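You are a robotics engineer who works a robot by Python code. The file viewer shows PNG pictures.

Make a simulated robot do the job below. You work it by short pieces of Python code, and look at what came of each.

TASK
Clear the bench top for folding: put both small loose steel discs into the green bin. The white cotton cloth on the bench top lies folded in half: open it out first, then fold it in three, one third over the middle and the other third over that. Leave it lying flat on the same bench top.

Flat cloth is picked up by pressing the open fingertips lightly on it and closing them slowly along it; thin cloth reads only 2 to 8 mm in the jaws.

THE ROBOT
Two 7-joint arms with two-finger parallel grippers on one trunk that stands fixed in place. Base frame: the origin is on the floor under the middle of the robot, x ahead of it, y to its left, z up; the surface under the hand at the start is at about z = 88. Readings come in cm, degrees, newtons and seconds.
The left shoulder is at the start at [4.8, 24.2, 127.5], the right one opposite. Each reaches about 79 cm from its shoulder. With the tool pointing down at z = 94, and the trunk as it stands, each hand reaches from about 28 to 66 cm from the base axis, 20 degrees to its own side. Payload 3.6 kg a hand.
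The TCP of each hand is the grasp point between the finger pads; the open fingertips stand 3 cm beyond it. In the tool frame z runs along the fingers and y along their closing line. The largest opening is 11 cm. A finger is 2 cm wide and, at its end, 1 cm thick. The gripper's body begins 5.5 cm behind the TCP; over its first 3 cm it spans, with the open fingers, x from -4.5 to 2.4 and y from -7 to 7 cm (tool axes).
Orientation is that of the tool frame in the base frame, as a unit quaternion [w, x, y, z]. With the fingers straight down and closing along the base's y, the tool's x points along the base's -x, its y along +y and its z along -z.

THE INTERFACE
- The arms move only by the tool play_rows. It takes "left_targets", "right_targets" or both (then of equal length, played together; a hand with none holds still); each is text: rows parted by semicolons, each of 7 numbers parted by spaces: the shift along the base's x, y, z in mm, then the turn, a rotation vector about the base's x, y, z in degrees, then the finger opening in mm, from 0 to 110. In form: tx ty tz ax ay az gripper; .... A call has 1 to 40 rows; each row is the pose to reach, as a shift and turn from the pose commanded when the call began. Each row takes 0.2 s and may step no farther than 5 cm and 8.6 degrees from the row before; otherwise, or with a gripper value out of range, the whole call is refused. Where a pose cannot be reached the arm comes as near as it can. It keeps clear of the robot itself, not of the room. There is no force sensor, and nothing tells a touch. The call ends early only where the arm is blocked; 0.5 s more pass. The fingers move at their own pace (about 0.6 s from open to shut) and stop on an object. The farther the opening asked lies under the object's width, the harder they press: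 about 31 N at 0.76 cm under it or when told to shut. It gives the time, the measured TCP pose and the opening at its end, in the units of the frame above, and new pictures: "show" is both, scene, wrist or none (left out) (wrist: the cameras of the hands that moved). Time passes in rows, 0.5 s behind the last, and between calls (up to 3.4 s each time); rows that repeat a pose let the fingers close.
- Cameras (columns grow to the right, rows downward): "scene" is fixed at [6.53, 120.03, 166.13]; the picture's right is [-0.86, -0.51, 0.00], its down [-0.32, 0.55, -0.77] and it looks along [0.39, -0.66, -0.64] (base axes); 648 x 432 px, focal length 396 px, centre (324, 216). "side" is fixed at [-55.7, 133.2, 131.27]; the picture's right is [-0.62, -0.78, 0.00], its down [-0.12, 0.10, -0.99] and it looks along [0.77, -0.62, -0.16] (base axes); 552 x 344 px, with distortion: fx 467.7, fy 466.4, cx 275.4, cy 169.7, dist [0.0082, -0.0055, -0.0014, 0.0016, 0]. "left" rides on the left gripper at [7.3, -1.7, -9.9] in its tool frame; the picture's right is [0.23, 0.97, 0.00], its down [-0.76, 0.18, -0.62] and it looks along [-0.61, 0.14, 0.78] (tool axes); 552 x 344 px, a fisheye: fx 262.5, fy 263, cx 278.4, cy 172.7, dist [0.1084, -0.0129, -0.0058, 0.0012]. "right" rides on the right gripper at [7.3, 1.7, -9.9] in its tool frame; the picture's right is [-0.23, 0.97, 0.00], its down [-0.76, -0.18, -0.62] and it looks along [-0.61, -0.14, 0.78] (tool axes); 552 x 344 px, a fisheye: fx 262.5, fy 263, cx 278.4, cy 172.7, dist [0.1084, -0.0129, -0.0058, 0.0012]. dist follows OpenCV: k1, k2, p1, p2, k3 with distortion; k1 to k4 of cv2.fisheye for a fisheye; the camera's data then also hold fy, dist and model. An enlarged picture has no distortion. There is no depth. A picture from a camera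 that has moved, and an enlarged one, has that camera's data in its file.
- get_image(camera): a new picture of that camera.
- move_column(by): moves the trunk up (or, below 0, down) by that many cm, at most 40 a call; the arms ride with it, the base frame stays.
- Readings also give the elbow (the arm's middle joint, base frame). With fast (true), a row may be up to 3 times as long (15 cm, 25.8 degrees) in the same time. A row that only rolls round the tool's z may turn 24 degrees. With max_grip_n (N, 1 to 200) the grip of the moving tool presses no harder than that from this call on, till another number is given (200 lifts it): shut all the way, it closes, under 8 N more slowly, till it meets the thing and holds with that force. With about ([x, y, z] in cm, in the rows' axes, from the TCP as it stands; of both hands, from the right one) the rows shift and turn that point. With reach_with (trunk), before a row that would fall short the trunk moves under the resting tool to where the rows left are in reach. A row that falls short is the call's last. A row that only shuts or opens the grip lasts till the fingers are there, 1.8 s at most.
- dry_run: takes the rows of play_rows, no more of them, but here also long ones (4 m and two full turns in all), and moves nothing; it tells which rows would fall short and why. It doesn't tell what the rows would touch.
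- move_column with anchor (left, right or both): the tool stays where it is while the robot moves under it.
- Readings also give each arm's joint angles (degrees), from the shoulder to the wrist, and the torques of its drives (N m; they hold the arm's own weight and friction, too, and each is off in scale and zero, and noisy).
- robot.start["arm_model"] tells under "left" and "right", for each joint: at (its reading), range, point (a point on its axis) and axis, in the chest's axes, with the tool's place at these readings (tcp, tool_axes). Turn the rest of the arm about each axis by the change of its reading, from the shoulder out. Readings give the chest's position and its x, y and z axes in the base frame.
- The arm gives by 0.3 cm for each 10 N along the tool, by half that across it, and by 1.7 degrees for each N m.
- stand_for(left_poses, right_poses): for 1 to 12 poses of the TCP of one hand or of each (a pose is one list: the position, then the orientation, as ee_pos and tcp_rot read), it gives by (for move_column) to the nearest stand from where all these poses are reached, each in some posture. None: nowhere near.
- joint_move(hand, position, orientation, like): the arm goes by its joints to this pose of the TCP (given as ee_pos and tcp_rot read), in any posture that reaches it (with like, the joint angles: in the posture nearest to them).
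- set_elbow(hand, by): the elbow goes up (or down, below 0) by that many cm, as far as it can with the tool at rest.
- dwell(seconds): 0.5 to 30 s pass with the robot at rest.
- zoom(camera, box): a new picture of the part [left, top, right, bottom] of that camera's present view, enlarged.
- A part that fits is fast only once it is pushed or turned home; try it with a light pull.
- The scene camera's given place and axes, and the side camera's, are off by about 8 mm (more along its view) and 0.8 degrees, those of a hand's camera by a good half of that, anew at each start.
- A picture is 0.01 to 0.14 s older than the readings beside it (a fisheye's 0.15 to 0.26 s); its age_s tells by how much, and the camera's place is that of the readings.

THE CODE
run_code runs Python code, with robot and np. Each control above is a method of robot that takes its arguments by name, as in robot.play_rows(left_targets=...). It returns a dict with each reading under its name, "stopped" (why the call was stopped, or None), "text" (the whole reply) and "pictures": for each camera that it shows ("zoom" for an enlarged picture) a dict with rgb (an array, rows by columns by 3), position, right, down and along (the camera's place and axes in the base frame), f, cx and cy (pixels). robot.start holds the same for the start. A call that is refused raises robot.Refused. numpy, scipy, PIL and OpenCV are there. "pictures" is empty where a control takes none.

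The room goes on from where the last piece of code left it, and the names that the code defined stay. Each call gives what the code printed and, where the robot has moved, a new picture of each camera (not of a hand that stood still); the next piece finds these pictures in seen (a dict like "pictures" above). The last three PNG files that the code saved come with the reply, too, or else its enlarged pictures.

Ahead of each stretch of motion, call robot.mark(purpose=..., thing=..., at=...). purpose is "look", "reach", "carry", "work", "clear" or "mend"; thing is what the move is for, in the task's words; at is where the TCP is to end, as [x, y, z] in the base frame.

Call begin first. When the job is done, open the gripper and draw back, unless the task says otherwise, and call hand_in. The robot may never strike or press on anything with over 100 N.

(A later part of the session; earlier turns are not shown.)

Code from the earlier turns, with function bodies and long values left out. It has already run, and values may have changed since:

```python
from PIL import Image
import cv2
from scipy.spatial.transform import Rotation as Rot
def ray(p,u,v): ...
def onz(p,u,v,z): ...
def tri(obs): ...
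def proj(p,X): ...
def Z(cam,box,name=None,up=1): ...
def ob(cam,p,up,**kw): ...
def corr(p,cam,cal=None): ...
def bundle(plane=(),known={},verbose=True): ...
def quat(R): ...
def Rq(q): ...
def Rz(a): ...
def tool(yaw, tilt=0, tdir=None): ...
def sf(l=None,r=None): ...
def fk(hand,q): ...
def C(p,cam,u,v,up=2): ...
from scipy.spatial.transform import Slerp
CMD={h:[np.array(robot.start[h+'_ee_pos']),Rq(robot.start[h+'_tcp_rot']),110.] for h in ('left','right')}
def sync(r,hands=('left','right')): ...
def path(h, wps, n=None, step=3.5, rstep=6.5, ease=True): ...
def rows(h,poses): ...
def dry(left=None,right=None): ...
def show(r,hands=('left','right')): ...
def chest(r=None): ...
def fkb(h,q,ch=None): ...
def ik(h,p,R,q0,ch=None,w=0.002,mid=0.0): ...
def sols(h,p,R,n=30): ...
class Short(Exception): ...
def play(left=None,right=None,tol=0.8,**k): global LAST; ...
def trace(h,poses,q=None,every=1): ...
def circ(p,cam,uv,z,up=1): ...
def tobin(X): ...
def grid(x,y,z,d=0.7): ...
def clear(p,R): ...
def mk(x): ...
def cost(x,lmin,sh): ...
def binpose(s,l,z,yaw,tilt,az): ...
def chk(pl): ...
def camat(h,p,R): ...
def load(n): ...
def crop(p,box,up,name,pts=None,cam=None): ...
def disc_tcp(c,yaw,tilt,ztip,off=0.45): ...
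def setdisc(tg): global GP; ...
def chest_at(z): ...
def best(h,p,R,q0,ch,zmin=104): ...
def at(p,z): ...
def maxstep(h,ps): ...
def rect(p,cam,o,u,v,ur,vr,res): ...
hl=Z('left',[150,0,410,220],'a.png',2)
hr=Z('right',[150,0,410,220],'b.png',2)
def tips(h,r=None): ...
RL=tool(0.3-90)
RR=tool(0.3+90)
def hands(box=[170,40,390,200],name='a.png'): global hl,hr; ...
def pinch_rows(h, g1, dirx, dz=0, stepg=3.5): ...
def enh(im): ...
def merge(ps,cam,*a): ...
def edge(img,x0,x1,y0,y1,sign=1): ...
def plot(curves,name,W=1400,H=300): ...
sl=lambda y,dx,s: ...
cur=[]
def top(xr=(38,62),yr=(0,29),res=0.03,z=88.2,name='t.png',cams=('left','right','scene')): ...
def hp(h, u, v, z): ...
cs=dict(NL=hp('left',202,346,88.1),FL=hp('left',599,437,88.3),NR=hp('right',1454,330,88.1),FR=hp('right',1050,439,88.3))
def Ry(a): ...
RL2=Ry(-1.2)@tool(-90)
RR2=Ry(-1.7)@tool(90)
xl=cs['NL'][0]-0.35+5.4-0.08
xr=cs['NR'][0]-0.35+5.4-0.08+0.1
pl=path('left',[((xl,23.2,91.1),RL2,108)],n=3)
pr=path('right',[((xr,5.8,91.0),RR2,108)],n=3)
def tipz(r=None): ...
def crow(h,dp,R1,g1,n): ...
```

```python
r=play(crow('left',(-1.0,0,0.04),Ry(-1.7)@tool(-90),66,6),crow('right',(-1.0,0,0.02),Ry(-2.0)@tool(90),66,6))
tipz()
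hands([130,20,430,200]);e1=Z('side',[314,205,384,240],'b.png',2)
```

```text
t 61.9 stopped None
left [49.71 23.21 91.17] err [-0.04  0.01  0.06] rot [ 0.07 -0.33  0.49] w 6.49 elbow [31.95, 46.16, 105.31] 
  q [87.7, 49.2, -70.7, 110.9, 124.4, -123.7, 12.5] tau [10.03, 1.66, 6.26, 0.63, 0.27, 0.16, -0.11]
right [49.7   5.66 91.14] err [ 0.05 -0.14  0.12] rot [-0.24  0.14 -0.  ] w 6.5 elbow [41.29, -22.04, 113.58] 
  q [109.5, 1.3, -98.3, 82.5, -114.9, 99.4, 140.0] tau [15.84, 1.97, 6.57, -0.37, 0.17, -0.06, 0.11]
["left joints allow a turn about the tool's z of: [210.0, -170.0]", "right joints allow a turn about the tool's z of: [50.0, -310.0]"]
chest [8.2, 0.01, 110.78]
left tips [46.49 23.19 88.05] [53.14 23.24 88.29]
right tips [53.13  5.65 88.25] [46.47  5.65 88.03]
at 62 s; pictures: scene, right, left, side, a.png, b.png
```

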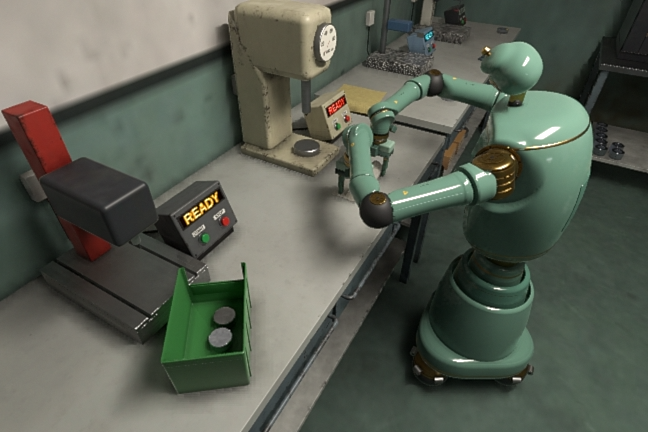

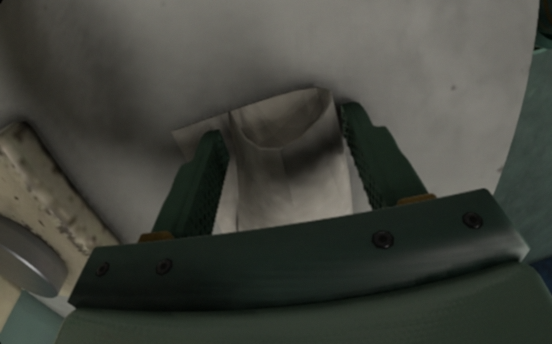

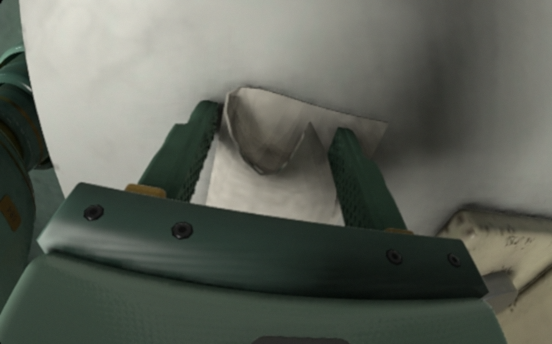

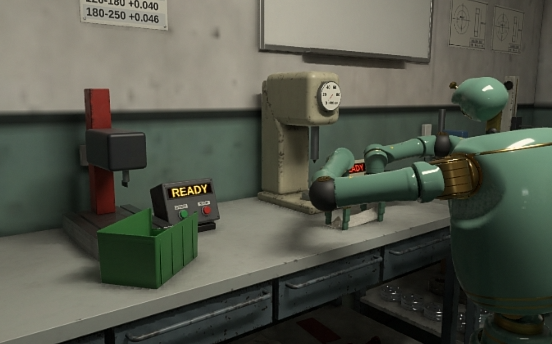

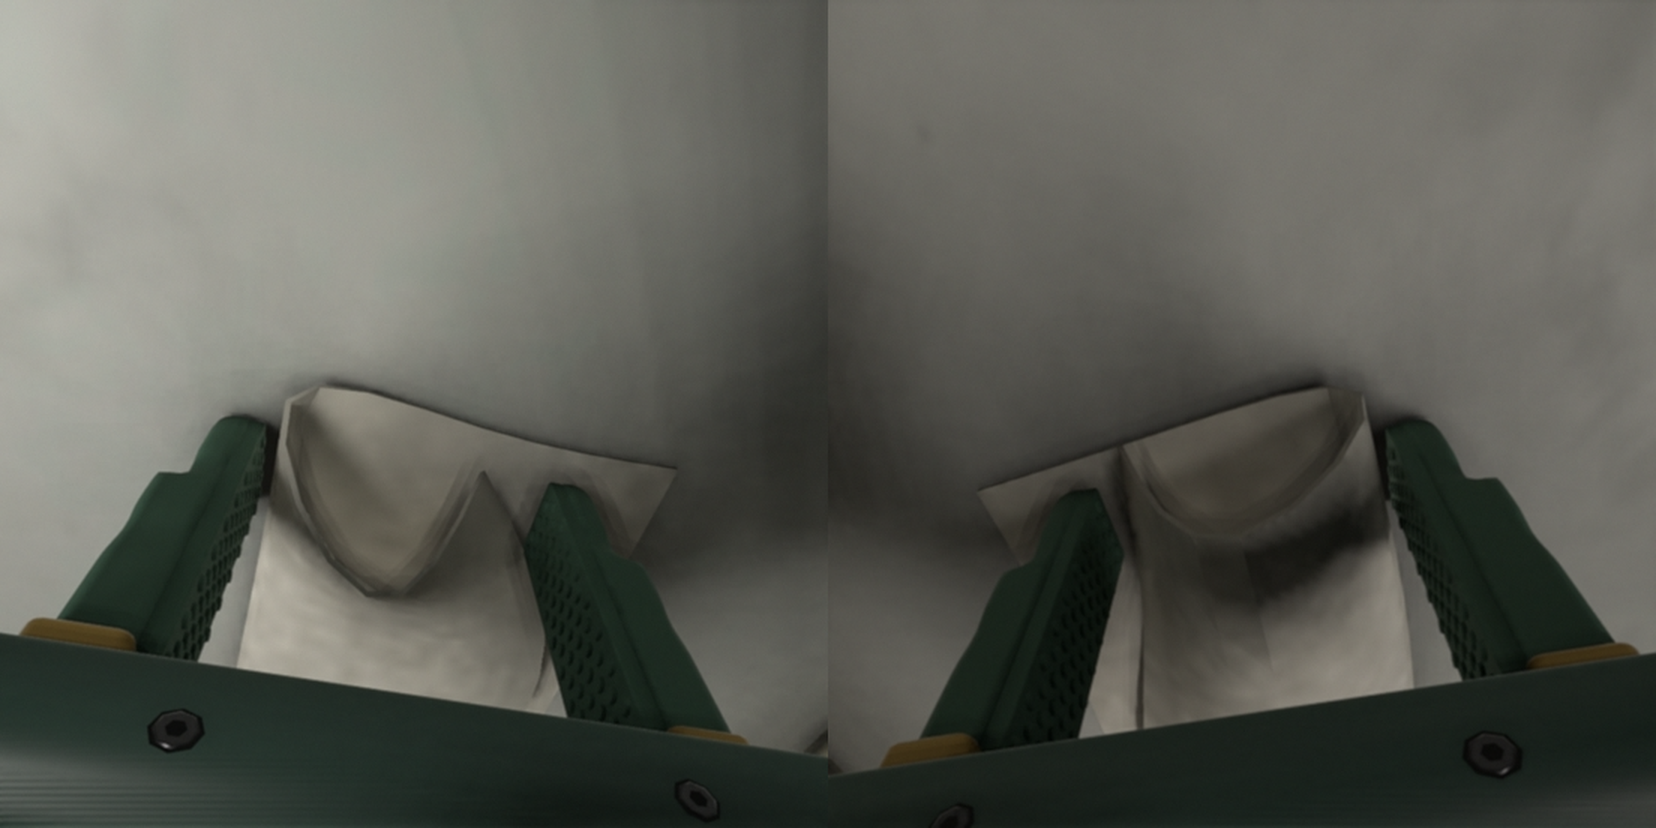

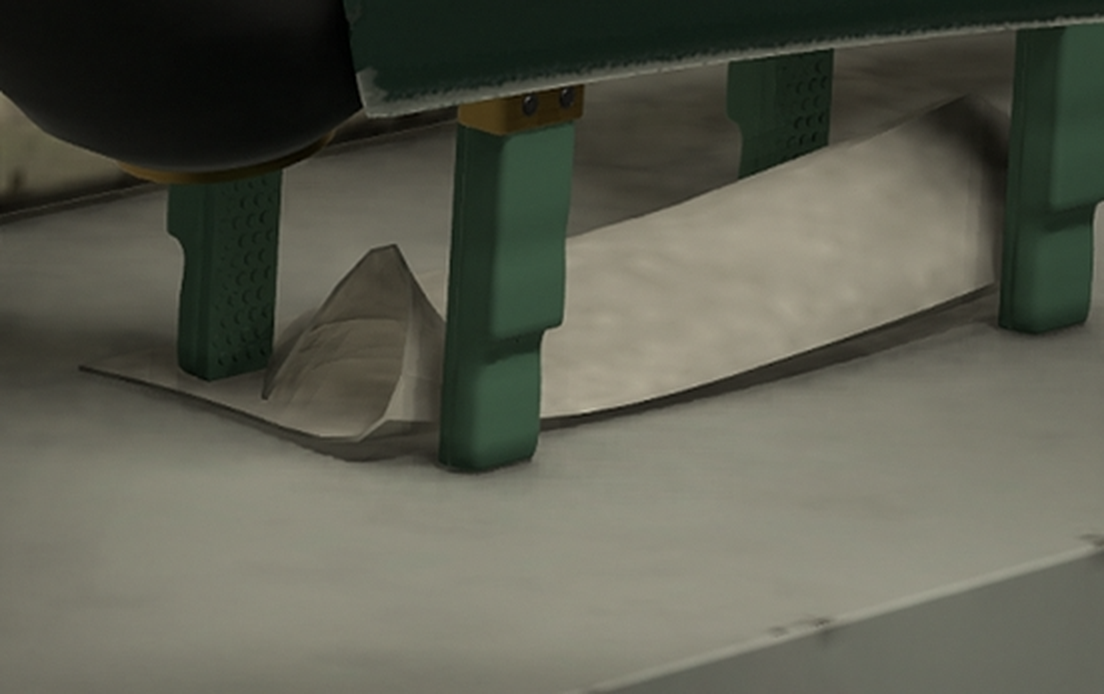

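```python
pl=crow('left',(-1.2,0,0.25),tool(-90),10,10);pr=crow('right',(-1.2,0,0.3),tool(90),10,10)
pl.append((*pl[-1][:2],0));pr.append((*pr[-1][:2],0))
r=play(pl,pr)
tipz()
hands([150,30,410,200]);e1=Z('side',[314,200,384,240],'b.png',2)
```

```text
t 65.1 stopped None
left [48.5  23.06 91.61] err [-0.05 -0.14  0.25] rot [ 0.08 -0.89  0.16] w 0.72 elbow [31.79, 46.62, 105.71] 
  q [88.9, 50.3, -71.6, 112.9, 127.1, -124.3, 14.2] tau [8.5, 1.19, 4.15, -0.41, 0.29, -0.09, 0.0]
right [48.38  5.81 91.79] err [-0.07  0.01  0.47] rot [ 0.08 -0.57  0.  ] w 0.8 elbow [40.98, -22.2, 113.64] 
  q [109.9, 1.7, -97.5, 84.2, -113.9, 100.4, 140.8] tau [14.09, 1.76, 4.53, -0.71, 0.05, -0.16, 0.0]
["left joints allow a turn about the tool's z of: [210.0, -170.0]", "right joints allow a turn about the tool's z of: [50.0, -310.0]"]
chest [8.1, 0.0, 110.84]
left tips [48.11 23.06 88.6 ] [48.99 23.07 88.62]
right tips [48.89  5.81 88.79] [47.93  5.81 88.79]
at 66 s; pictures: scene, right, left, side, a.png, b.png
```

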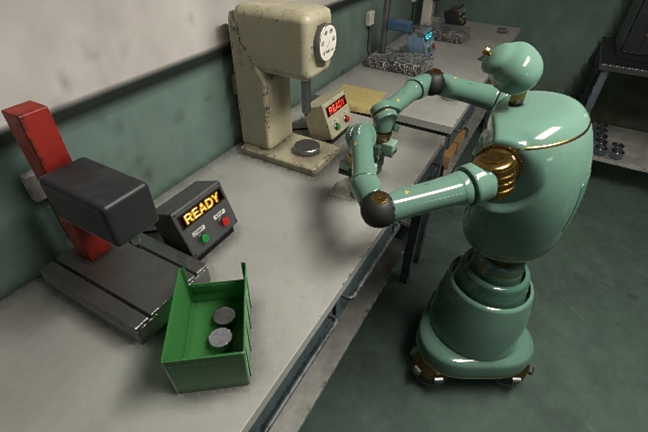

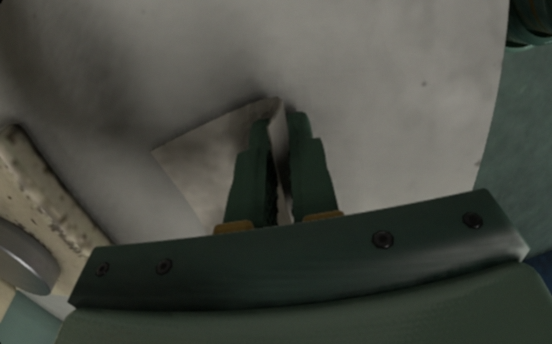

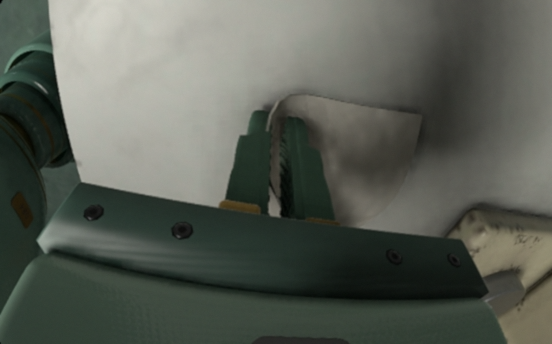

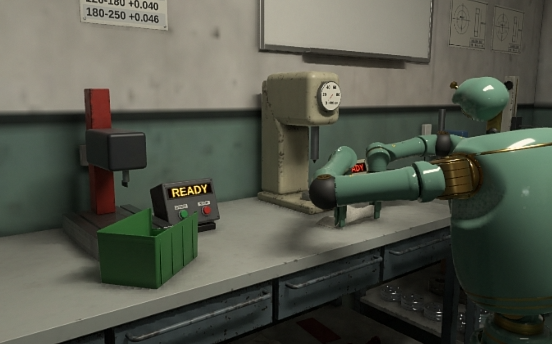

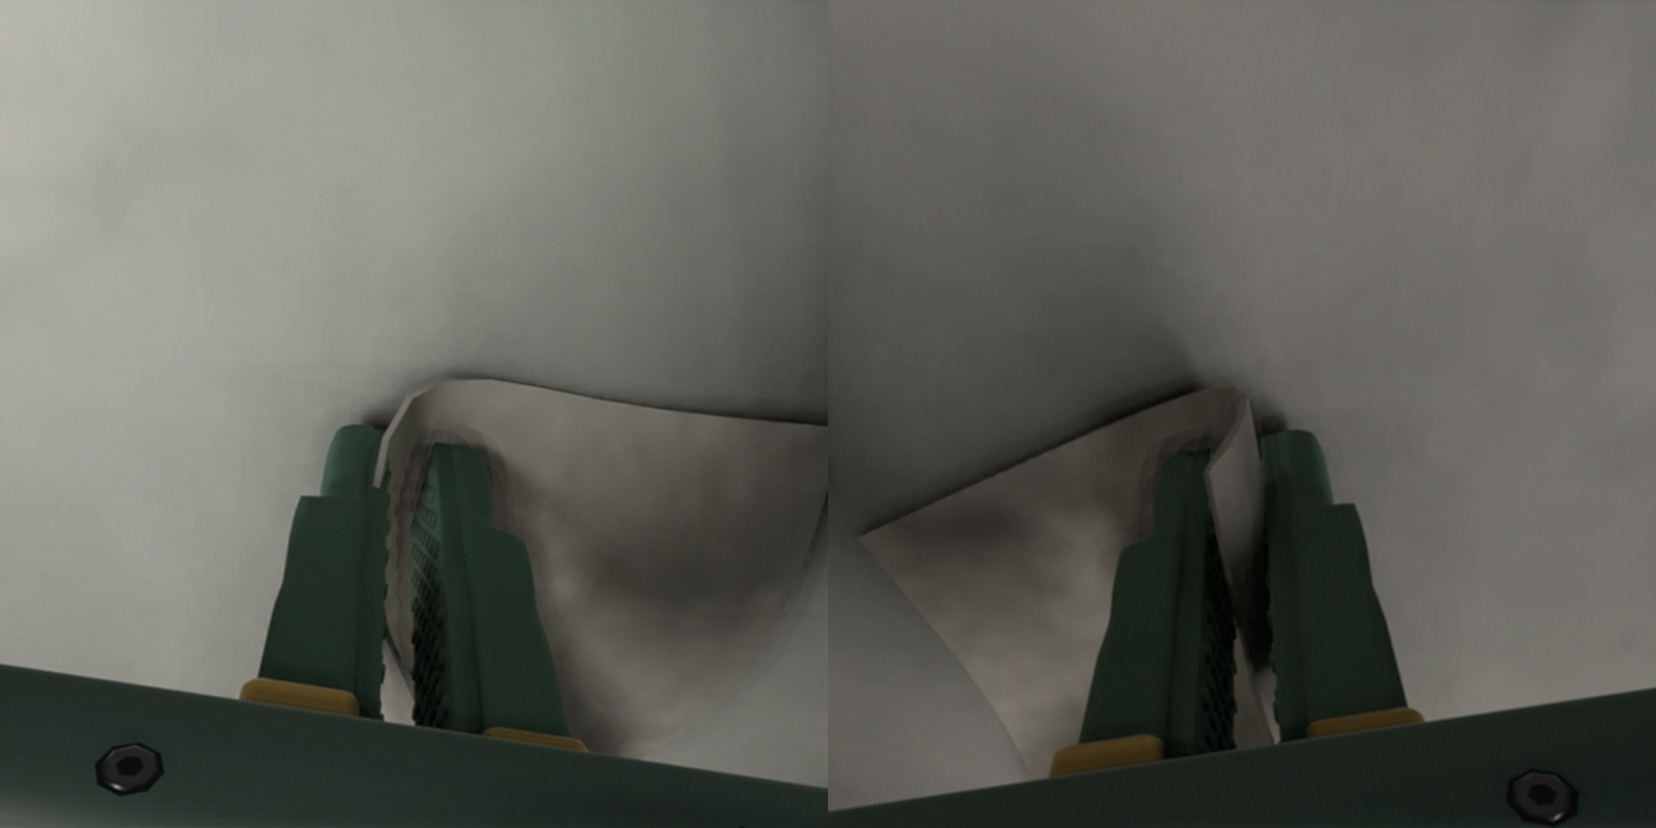

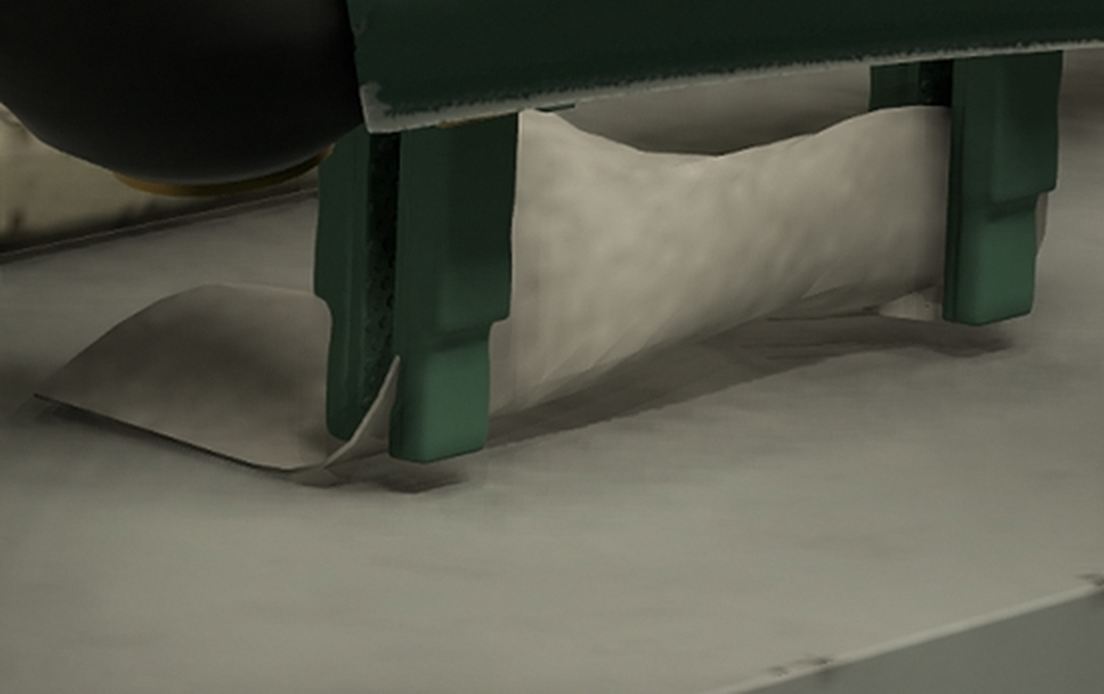

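```python
robot.mark(purpose='work',thing='white cotton cloth',at=[46,23.3,103])
pl=path('left',[((48.3,23.4,95),tool(-90),0),((46,23.5,103),tool(-90),0)],n=9);pr=path('right',[((48.2,5.6,95),tool(90),0),((46,5.5,103),tool(90),0)],n=9)
trace('left',pl,every=4);d=dry(pl,pr)
if d['text'].startswith('every'):
    r=play(pl,pr)
    hands([130,0,430,220]);e1=Z('side',[300,165,400,245],'b.png',2);es=Z('scene',[310,130,410,220],'c.png',2)
```

```text
1 [48.53 23.26 92.27] [  90.   50.  -72.  112.  129. -125.   14.] 0.00 [ 32.  46. 106.]
5 [47.73 23.46 98.15] [ 100.   51.  -74.  112.  141. -130.   19.] 0.00 [ 32.  47. 110.]
9 [ 46.   23.5 103. ] [ 110.   52.  -77.  114.  151. -133.   23.] 0.00 [ 31.  47. 114.]
every row is in reach
t 68.7 stopped None
left [ 45.89  23.36 102.91] err [-0.11 -0.14 -0.09] rot [-0.32 -0.32  0.81] w 0.23 elbow [31.27, 46.75, 113.57] 
  q [110.0, 52.2, -75.7, 114.4, 151.4, -133.5, 24.5] tau [10.39, 0.39, 5.62, -2.0, -0.36, -0.9, 0.02]
right [ 45.81   5.44 103.1 ] err [-0.19 -0.06  0.1 ] rot [-0.24 -0.08  0.16] w 0.3 elbow [39.86, -22.85, 120.75] 
  q [122.7, 2.7, -91.2, 86.2, -106.8, 111.2, 137.2] tau [16.35, 5.04, 6.14, -2.63, -0.14, 0.45, 0.05]
["left joints allow a turn about the tool's z of: [210.0, -190.0]", "right joints allow a turn about the tool's z of: [60.0, -310.0]"]
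chest [8.35, 0.1, 110.65]
at 69 s; pictures: scene, right, left, side, a.png, b.png, c.png
```

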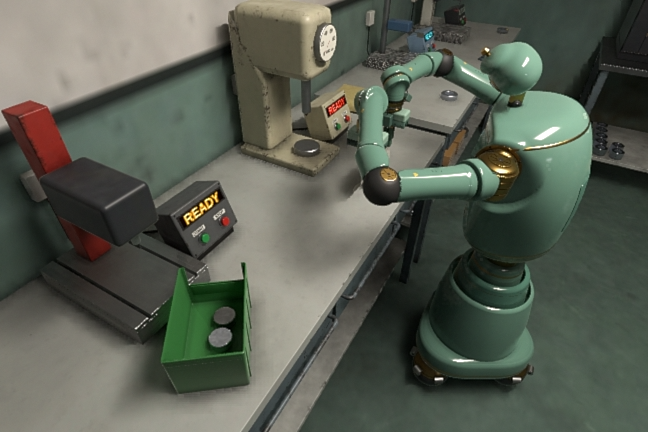

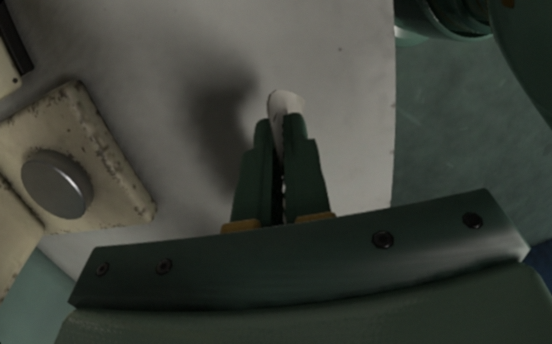

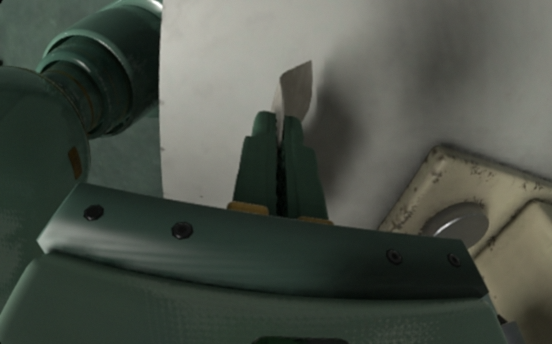

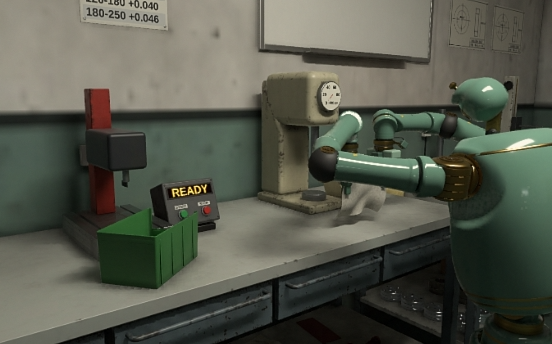

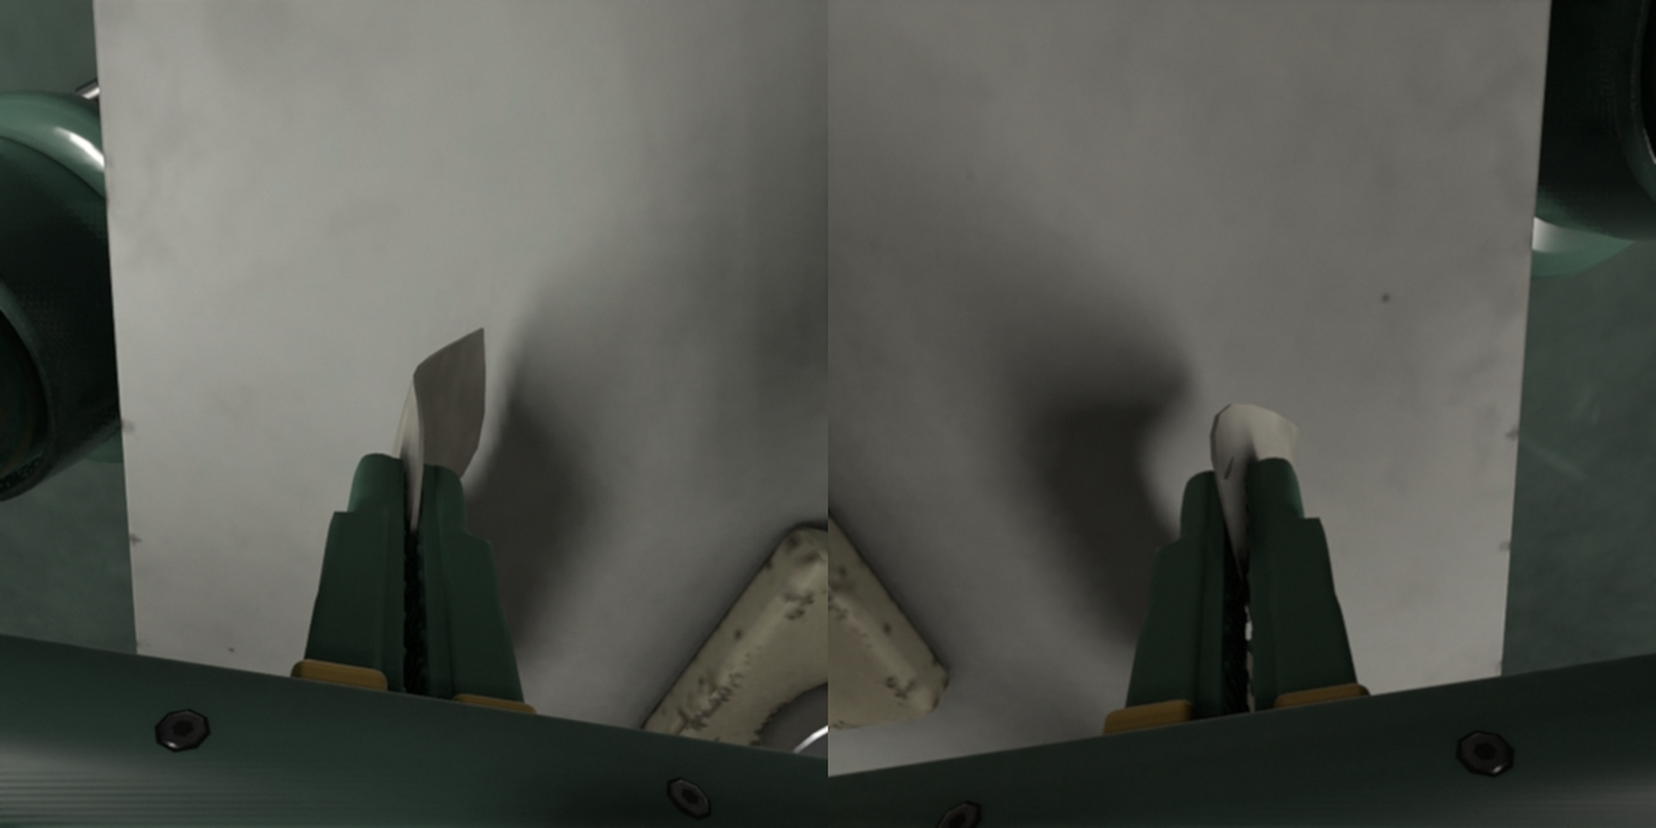

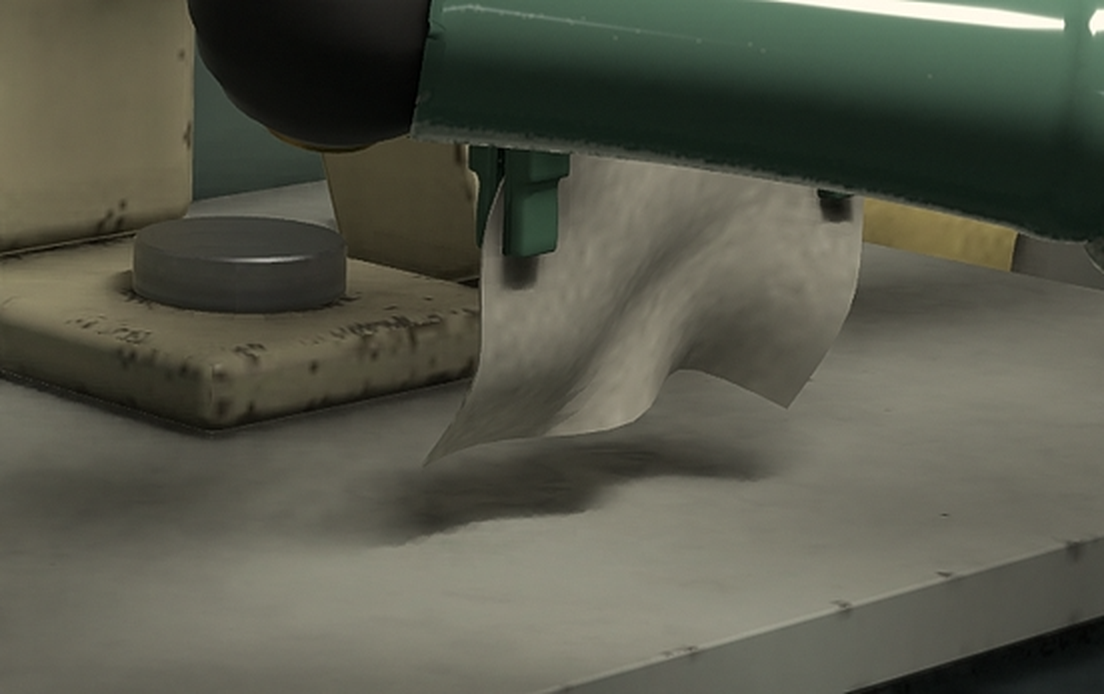

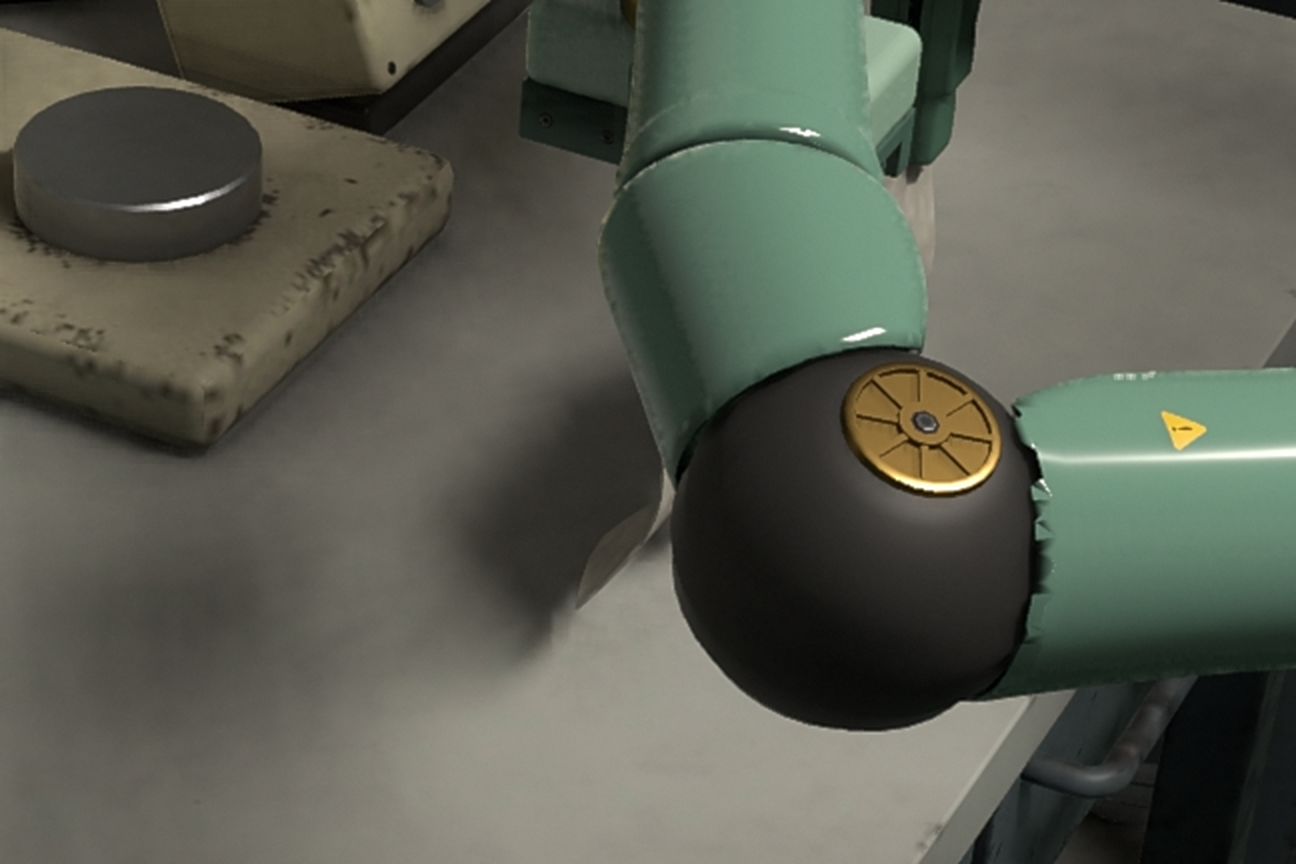

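```python
from scipy.interpolate import CubicSpline
data=[]
for im,(x0,x1),y0,off,side in zip(cur,[(45,595),(500,1180),(75,580),(465,1290)],[(70,120),(25,110),(65,95),(70,110)],[34,34,63,63],'LLRR'):
    y=edge(im,x0,x1,*y0)*0.008;s=(np.arange(x0,x1)-off)*0.008
    data.append((s if side=='L' else 21.8-s,y))
def fit(K,NS,show_=False):
    Lc=21.8;kn=np.linspace(0,Lc,K);ss=np.linspace(0,Lc,NS+1);Bm=CubicSpline(kn,np.eye(K),bc_type='natural')(ss)
    rows_=[];ys=[]
    for j,(s,y) in enumerate(data):
        M=np.column_stack([np.interp(s,ss,Bm[:,k]) for k in range(K)]);E=np.zeros((len(s),8));E[:,2*j]=1;E[:,2*j+1]=s
        rows_.append(np.hstack([M,E]));ys.append(y)
    M=np.vstack(rows_);y=np.concatenate(ys);c=np.linalg.lstsq(M,y,rcond=1e-9)[0]
    return np.sqrt(np.mean((M@c-y)**2))*1e4,np.diff(Bm@c[:K],2)/(Lc/NS)*1000
for K,NS in [(4,15),(4,16),(5,16),(6,15),(6,16),(6,20),(7,16),(7,18),(7,24),(9,16),(17,16)]: print(K,NS,'%.1f'%fit(K,NS)[0],fit(K,NS)[1].round())
```

```text
4 15 30.7 [ -4.  -8. -12. -17. -19. -14.  -8.  -1.   5.  10.   9.   7.   5.   2.]
4 16 30.4 [ -4.  -7. -11. -14. -18. -15. -10.  -4.   1.   7.  10.   8.   6.   4.
   2.]
5 16 8.8 [ -7. -14. -21. -25. -14.   1.  15.  26.  23.  16.   9.   3.   2.   1.
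   1.]
6 15 12.2 [-10. -19. -26. -20. -11.  -3.   4.  11.  16.  12.   6.   1.   0.   0.]
6 16 8.8 [ -9. -18. -25. -21. -13.  -5.   2.   8.  14.  15.  10.   4.   0.  -0.
  -0.]
6 20 11.1 [ -5. -11. -16. -20. -17. -12.  -7.  -2.   2.   6.  10.  12.  10.   7.
   3.   1.   0.   0.   0.]
7 16 9.0 [ -9. -17. -22. -20. -16.  -2.  19.  34.  28.  16.   8.   4.   1.   0.
   0.]
7 18 11.8 [ -7. -13. -18. -18. -16. -12.   2.  19.  31.  26.  17.   9.   5.   3.
   1.   0.   0.]
7 24 11.5 [ -4.  -8. -11. -14. -14. -13. -11.  -9.  -2.   6.  15.  21.  19.  14.
  10.   6.   5.   3.   2.   0.   0.   0.   0.]
9 16 7.2 [ -8. -16. -22. -24. -14.  -0.  11.  20.  19.  15.   9.   4.   1.  -0.
  -0.]
17 16 6.6 [  -8.  -16.  -25.  -23.  -15.    1.  522. -495.   11.   17.    7.    6.
   -2.    0.   -0.]
at 69 s; pictures: none, as the robot has not moved
```

```python
def both(wps,yl=23.5,yr=5.5,n=None,**k):
    a=path('left',[((x,yl,z),Ry(t)@tool(-90),g) for x,z,t,g in wps],n=n,**k)
    b_=path('right',[((x,yr,z-0.1),Ry(t)@tool(90),g) for x,z,t,g in wps],n=len(a),**k)
    return a,b_
pl,pr=both([(41,102.3,0,0),(39.3,100.8,0,0),(42.5,99.4,0,0),(47,96.6,0,0),(51,92.2,0,0)],n=20)
trace('left',pl,every=3);d=dry(pl,pr)
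if d['text'].startswith('every'):
    robot.mark(purpose='work',thing='white cotton cloth',at=[51,23.5,92.2])
    r=play(pl,pr)
    hands([100,0,460,220]);e1=Z('side',[305,190,400,245],'b.png',2)
```

```text
1 [ 45.18  23.5  102.98] [ 111.   53.  -76.  116.  152. -134.   25.] 0.00 [ 31.  47. 114.]
4 [ 42.61  23.5  102.69] [ 111.   55.  -77.  122.  153. -132.   27.] 0.00 [ 30.  48. 114.]
7 [ 39.49  23.5  101.19] [ 110.   59.  -76.  130.  152. -129.   29.] 0.00 [ 29.  49. 113.]
10 [42.69 23.5  99.3 ] [ 105.   56.  -76.  124.  146. -128.   25.] 0.00 [ 30.  49. 112.]
13 [46.4  23.5  97.07] [ 100.   53.  -75.  116.  139. -128.   19.] 0.00 [ 31.  47. 110.]
16 [48.95 23.5  94.78] [  96.   50.  -74.  111.  134. -126.   15.] 0.00 [ 32.  46. 108.]
19 [50.57 23.5  92.81] [  93.   49.  -73.  107.  130. -125.   11.] 0.00 [ 33.  46. 107.]
20 [51.  23.5 92.2] [  92.   48.  -73.  106.  128. -125.   10.] 0.00 [ 33.  46. 106.]
every row is in reach
t 73.7 stopped None
left [51.02 23.28 92.3 ] err [ 0.02 -0.22  0.1 ] rot [-0.41 -0.41  0.81] w 0.23 elbow [32.62, 45.68, 106.0] 
  q [90.7, 48.0, -71.5, 106.5, 128.3, -125.1, 11.3] tau [10.43, 3.36, 6.41, -0.57, -0.79, -0.97, -0.1]
right [50.88  5.54 92.31] err [-0.12  0.04  0.21] rot [0.08 0.08 0.16] w 0.36 elbow [41.22, -22.04, 114.15] 
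  q [111.0, 0.8, -98.1, 78.1, -111.9, 101.0, 134.8] tau [16.0, 4.48, 4.79, -1.24, -0.45, 0.34, 0.16]
["left joints allow a turn about the tool's z of: [210.0, -190.0]", "right joints allow a turn about the tool's z of: [40.0, -310.0]"]
chest [8.23, -0.05, 110.55]
at 74 s; pictures: scene, right, left, side, a.png, b.png
```

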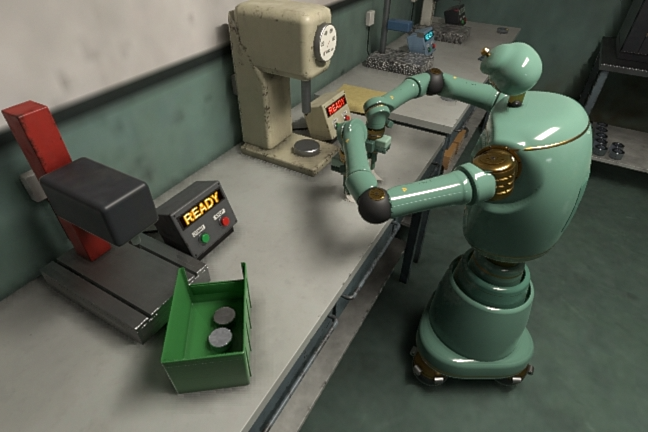

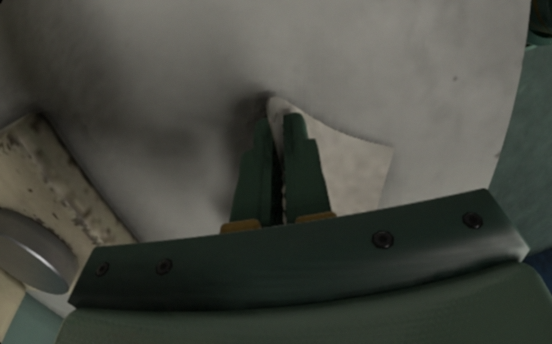

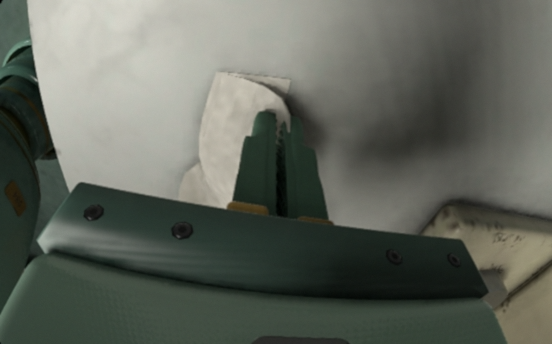

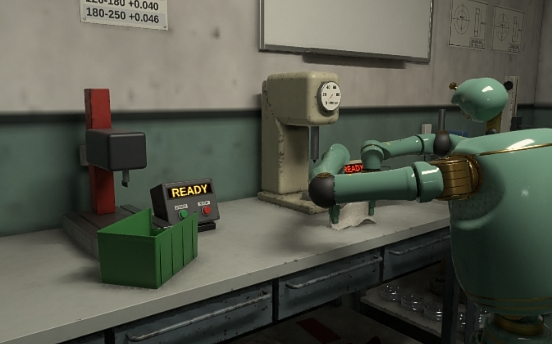

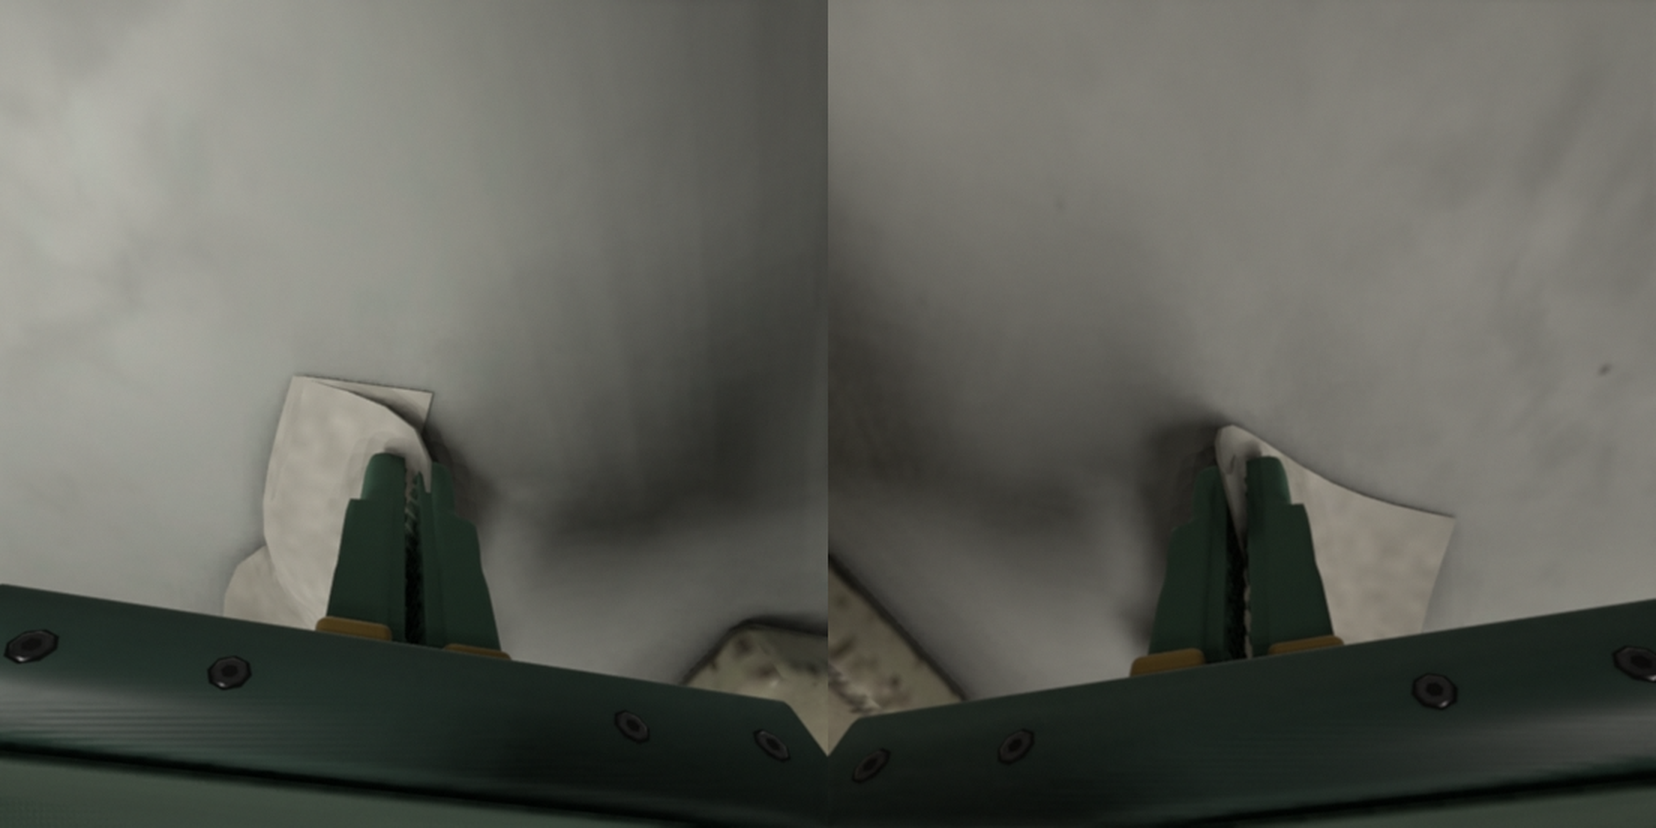

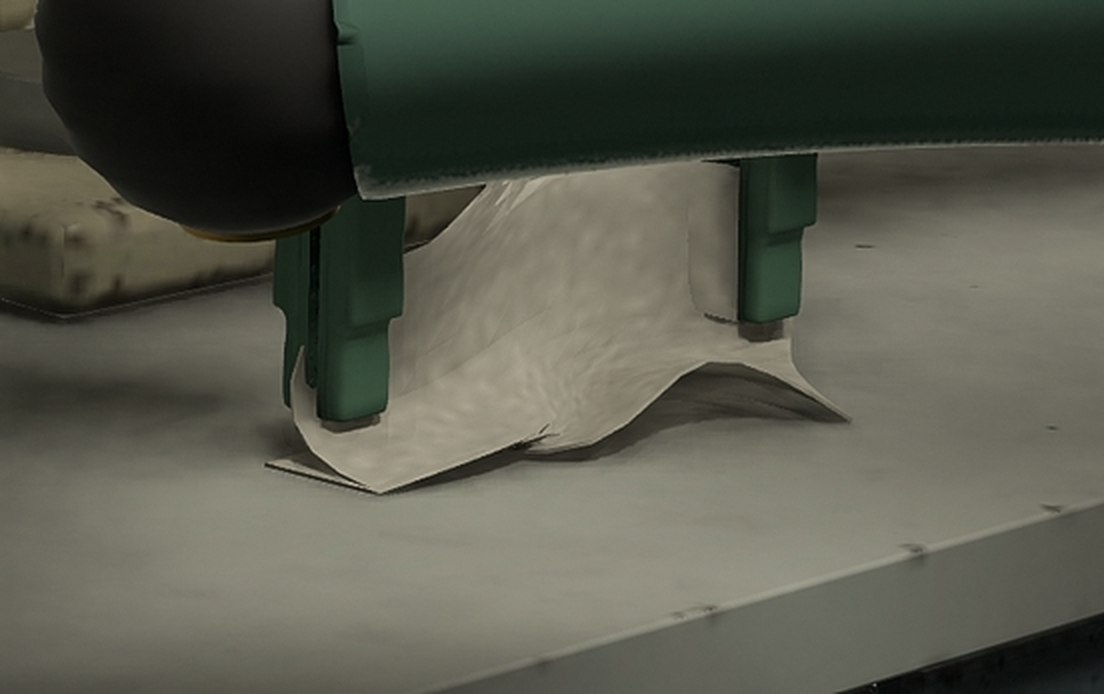

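```python
es=Z('scene',[325,160,395,215],'c.png',2)
hands([215,70,345,230])
e2_=Z('side',[325,200,385,235],'b.png',2)
```

```text
at 74 s; pictures: c.png, a.png, b.png
```

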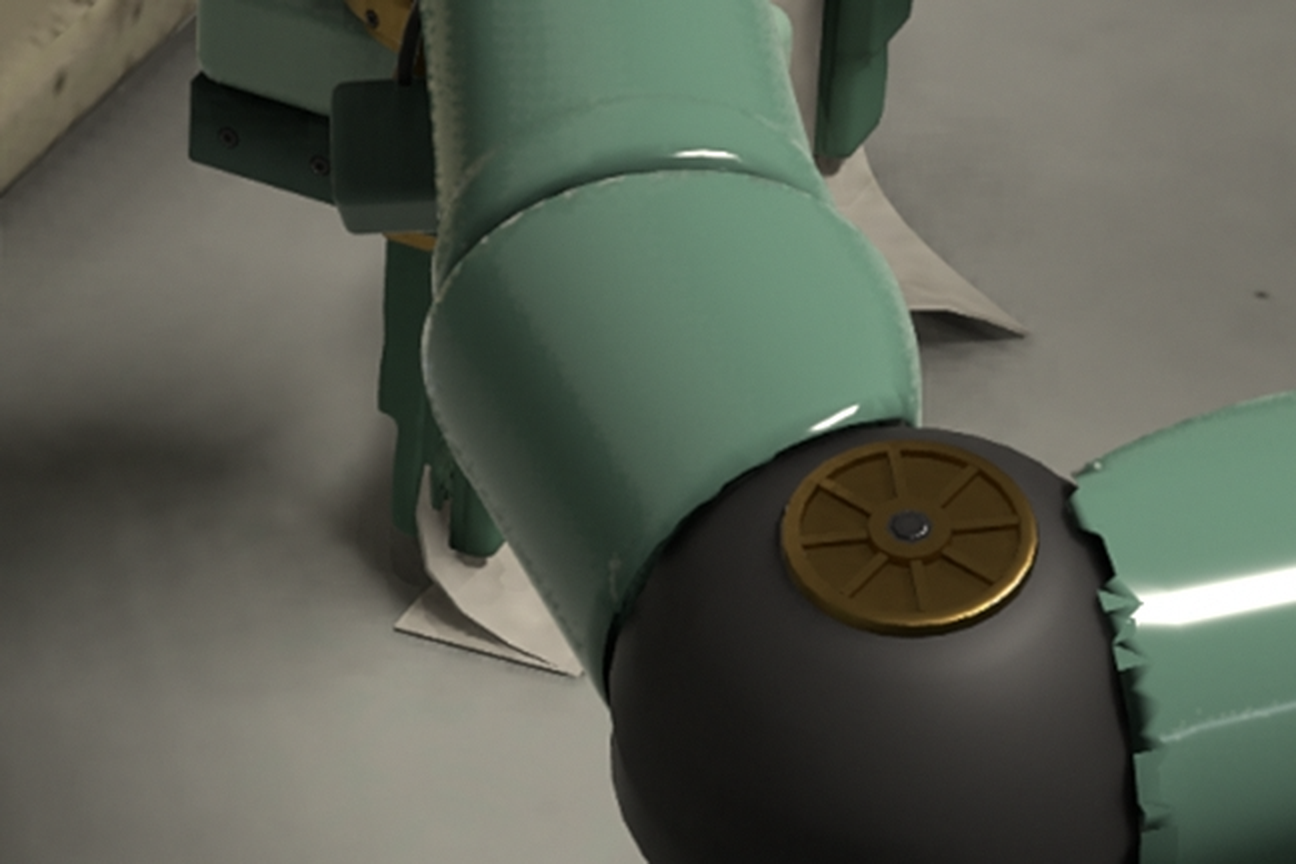

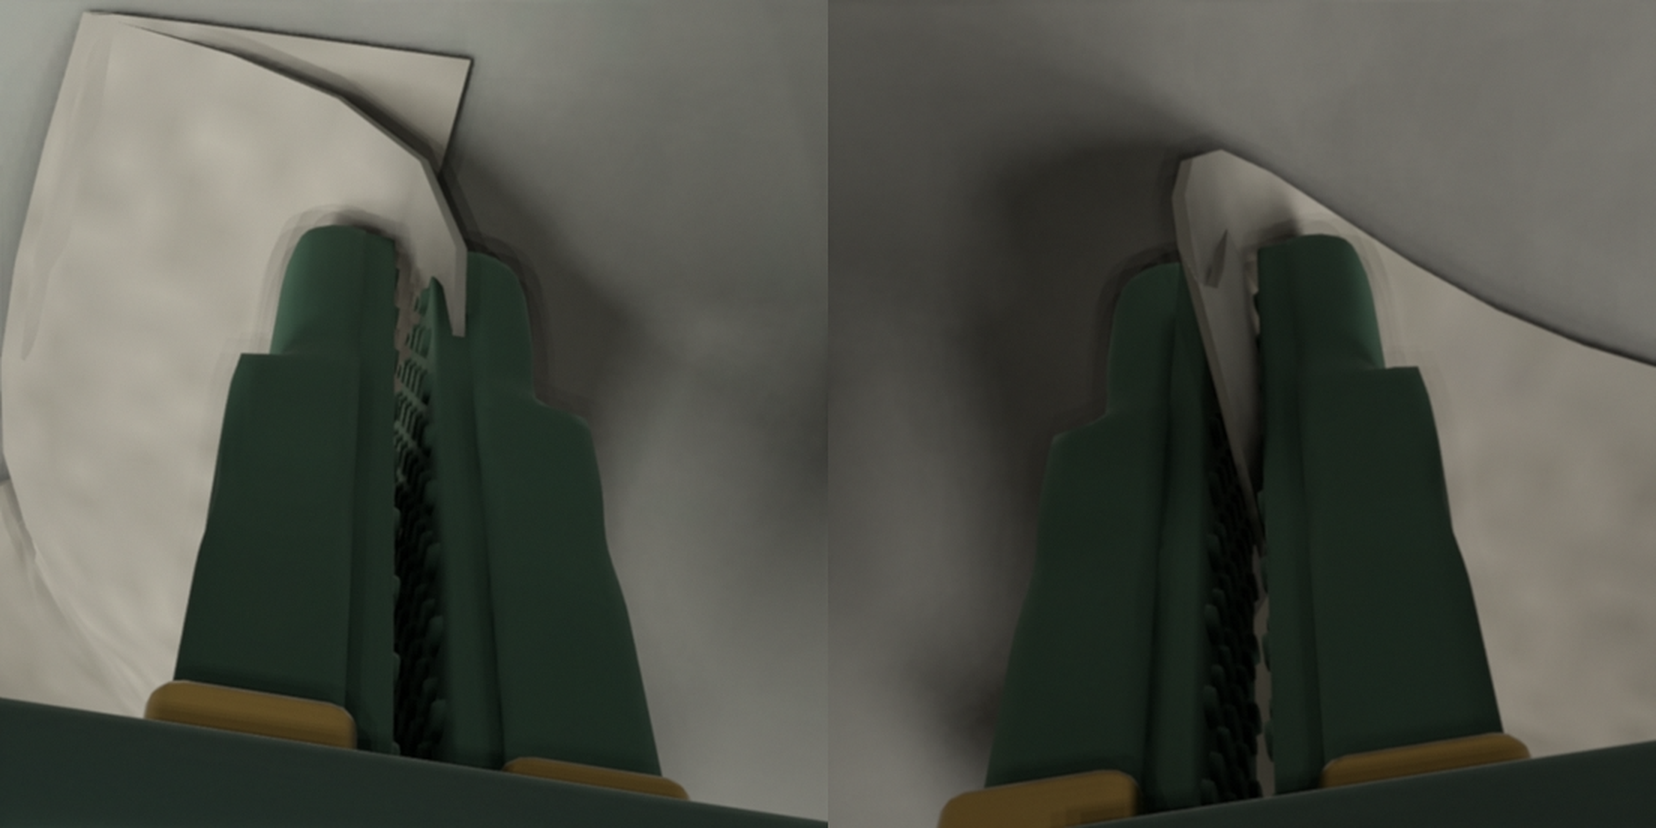

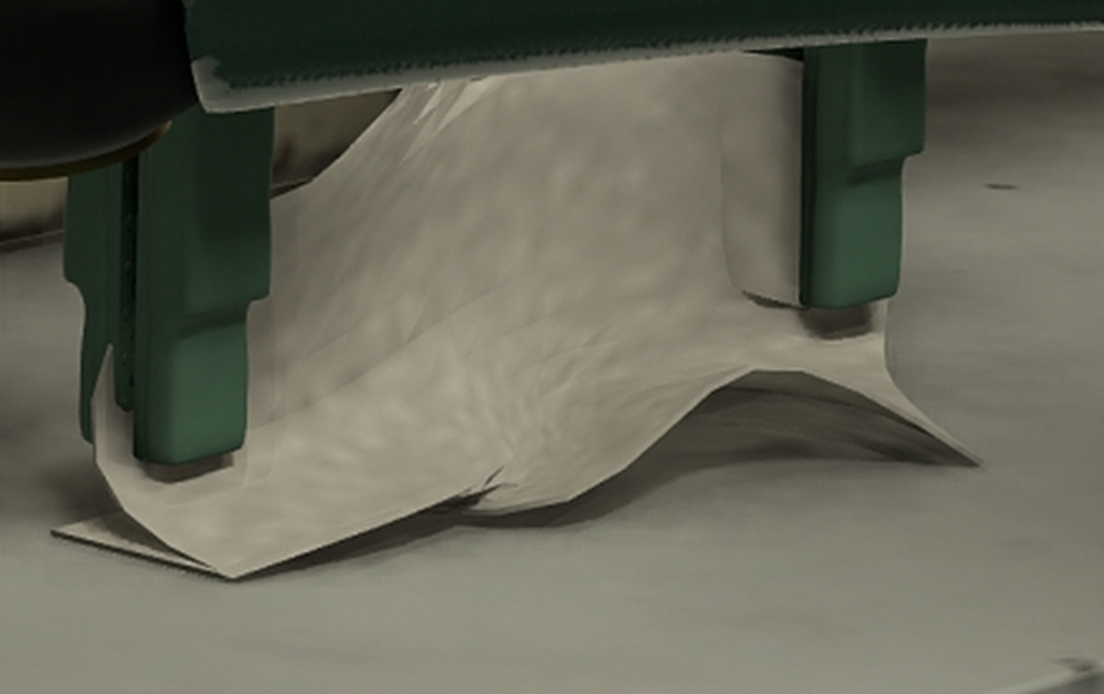

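```python
robot.mark(purpose='clear',thing='white cotton cloth',at=[53,23.5,92.2])
pl=[((51+dx,23.5,92.2),tool(-90),g) for dx,g in ((0,10),(0.3,20),(0.8,35),(1.4,50),(2,65))]
pr=[((51+dx,5.5,92.1),tool(90),g) for dx,g in ((0,10),(0.3,20),(0.8,35),(1.4,50),(2,65))]
r=play(pl,pr)
hands([100,0,460,220]);e1=Z('side',[305,190,400,245],'b.png',2)
```

```text
t 80.1 stopped None
left [53.02 23.39 92.25] err [ 0.02 -0.11  0.05] rot [ 0.   -0.16  0.32] w 6.54 elbow [33.66, 44.6, 105.93] 
  q [91.1, 45.4, -71.4, 101.0, 127.7, -126.1, 8.4] tau [11.78, 0.81, 7.22, 0.32, -0.05, 0.16, -0.09]
right [52.89  5.48 92.2 ] err [-0.11 -0.02  0.1 ] rot [-0.49  0.    0.16] w 6.46 elbow [41.1, -20.83, 113.54] 
  q [110.9, -0.9, -99.1, 72.1, -111.4, 101.3, 130.3] tau [18.3, 2.36, 6.23, -1.58, 0.01, -0.12, 0.09]
["left joints allow a turn about the tool's z of: [200.0, -200.0]", "right joints allow a turn about the tool's z of: [60.0, -300.0]"]
chest [8.24, -0.04, 110.54]
at 80 s; pictures: scene, right, left, side, a.png, b.png
```

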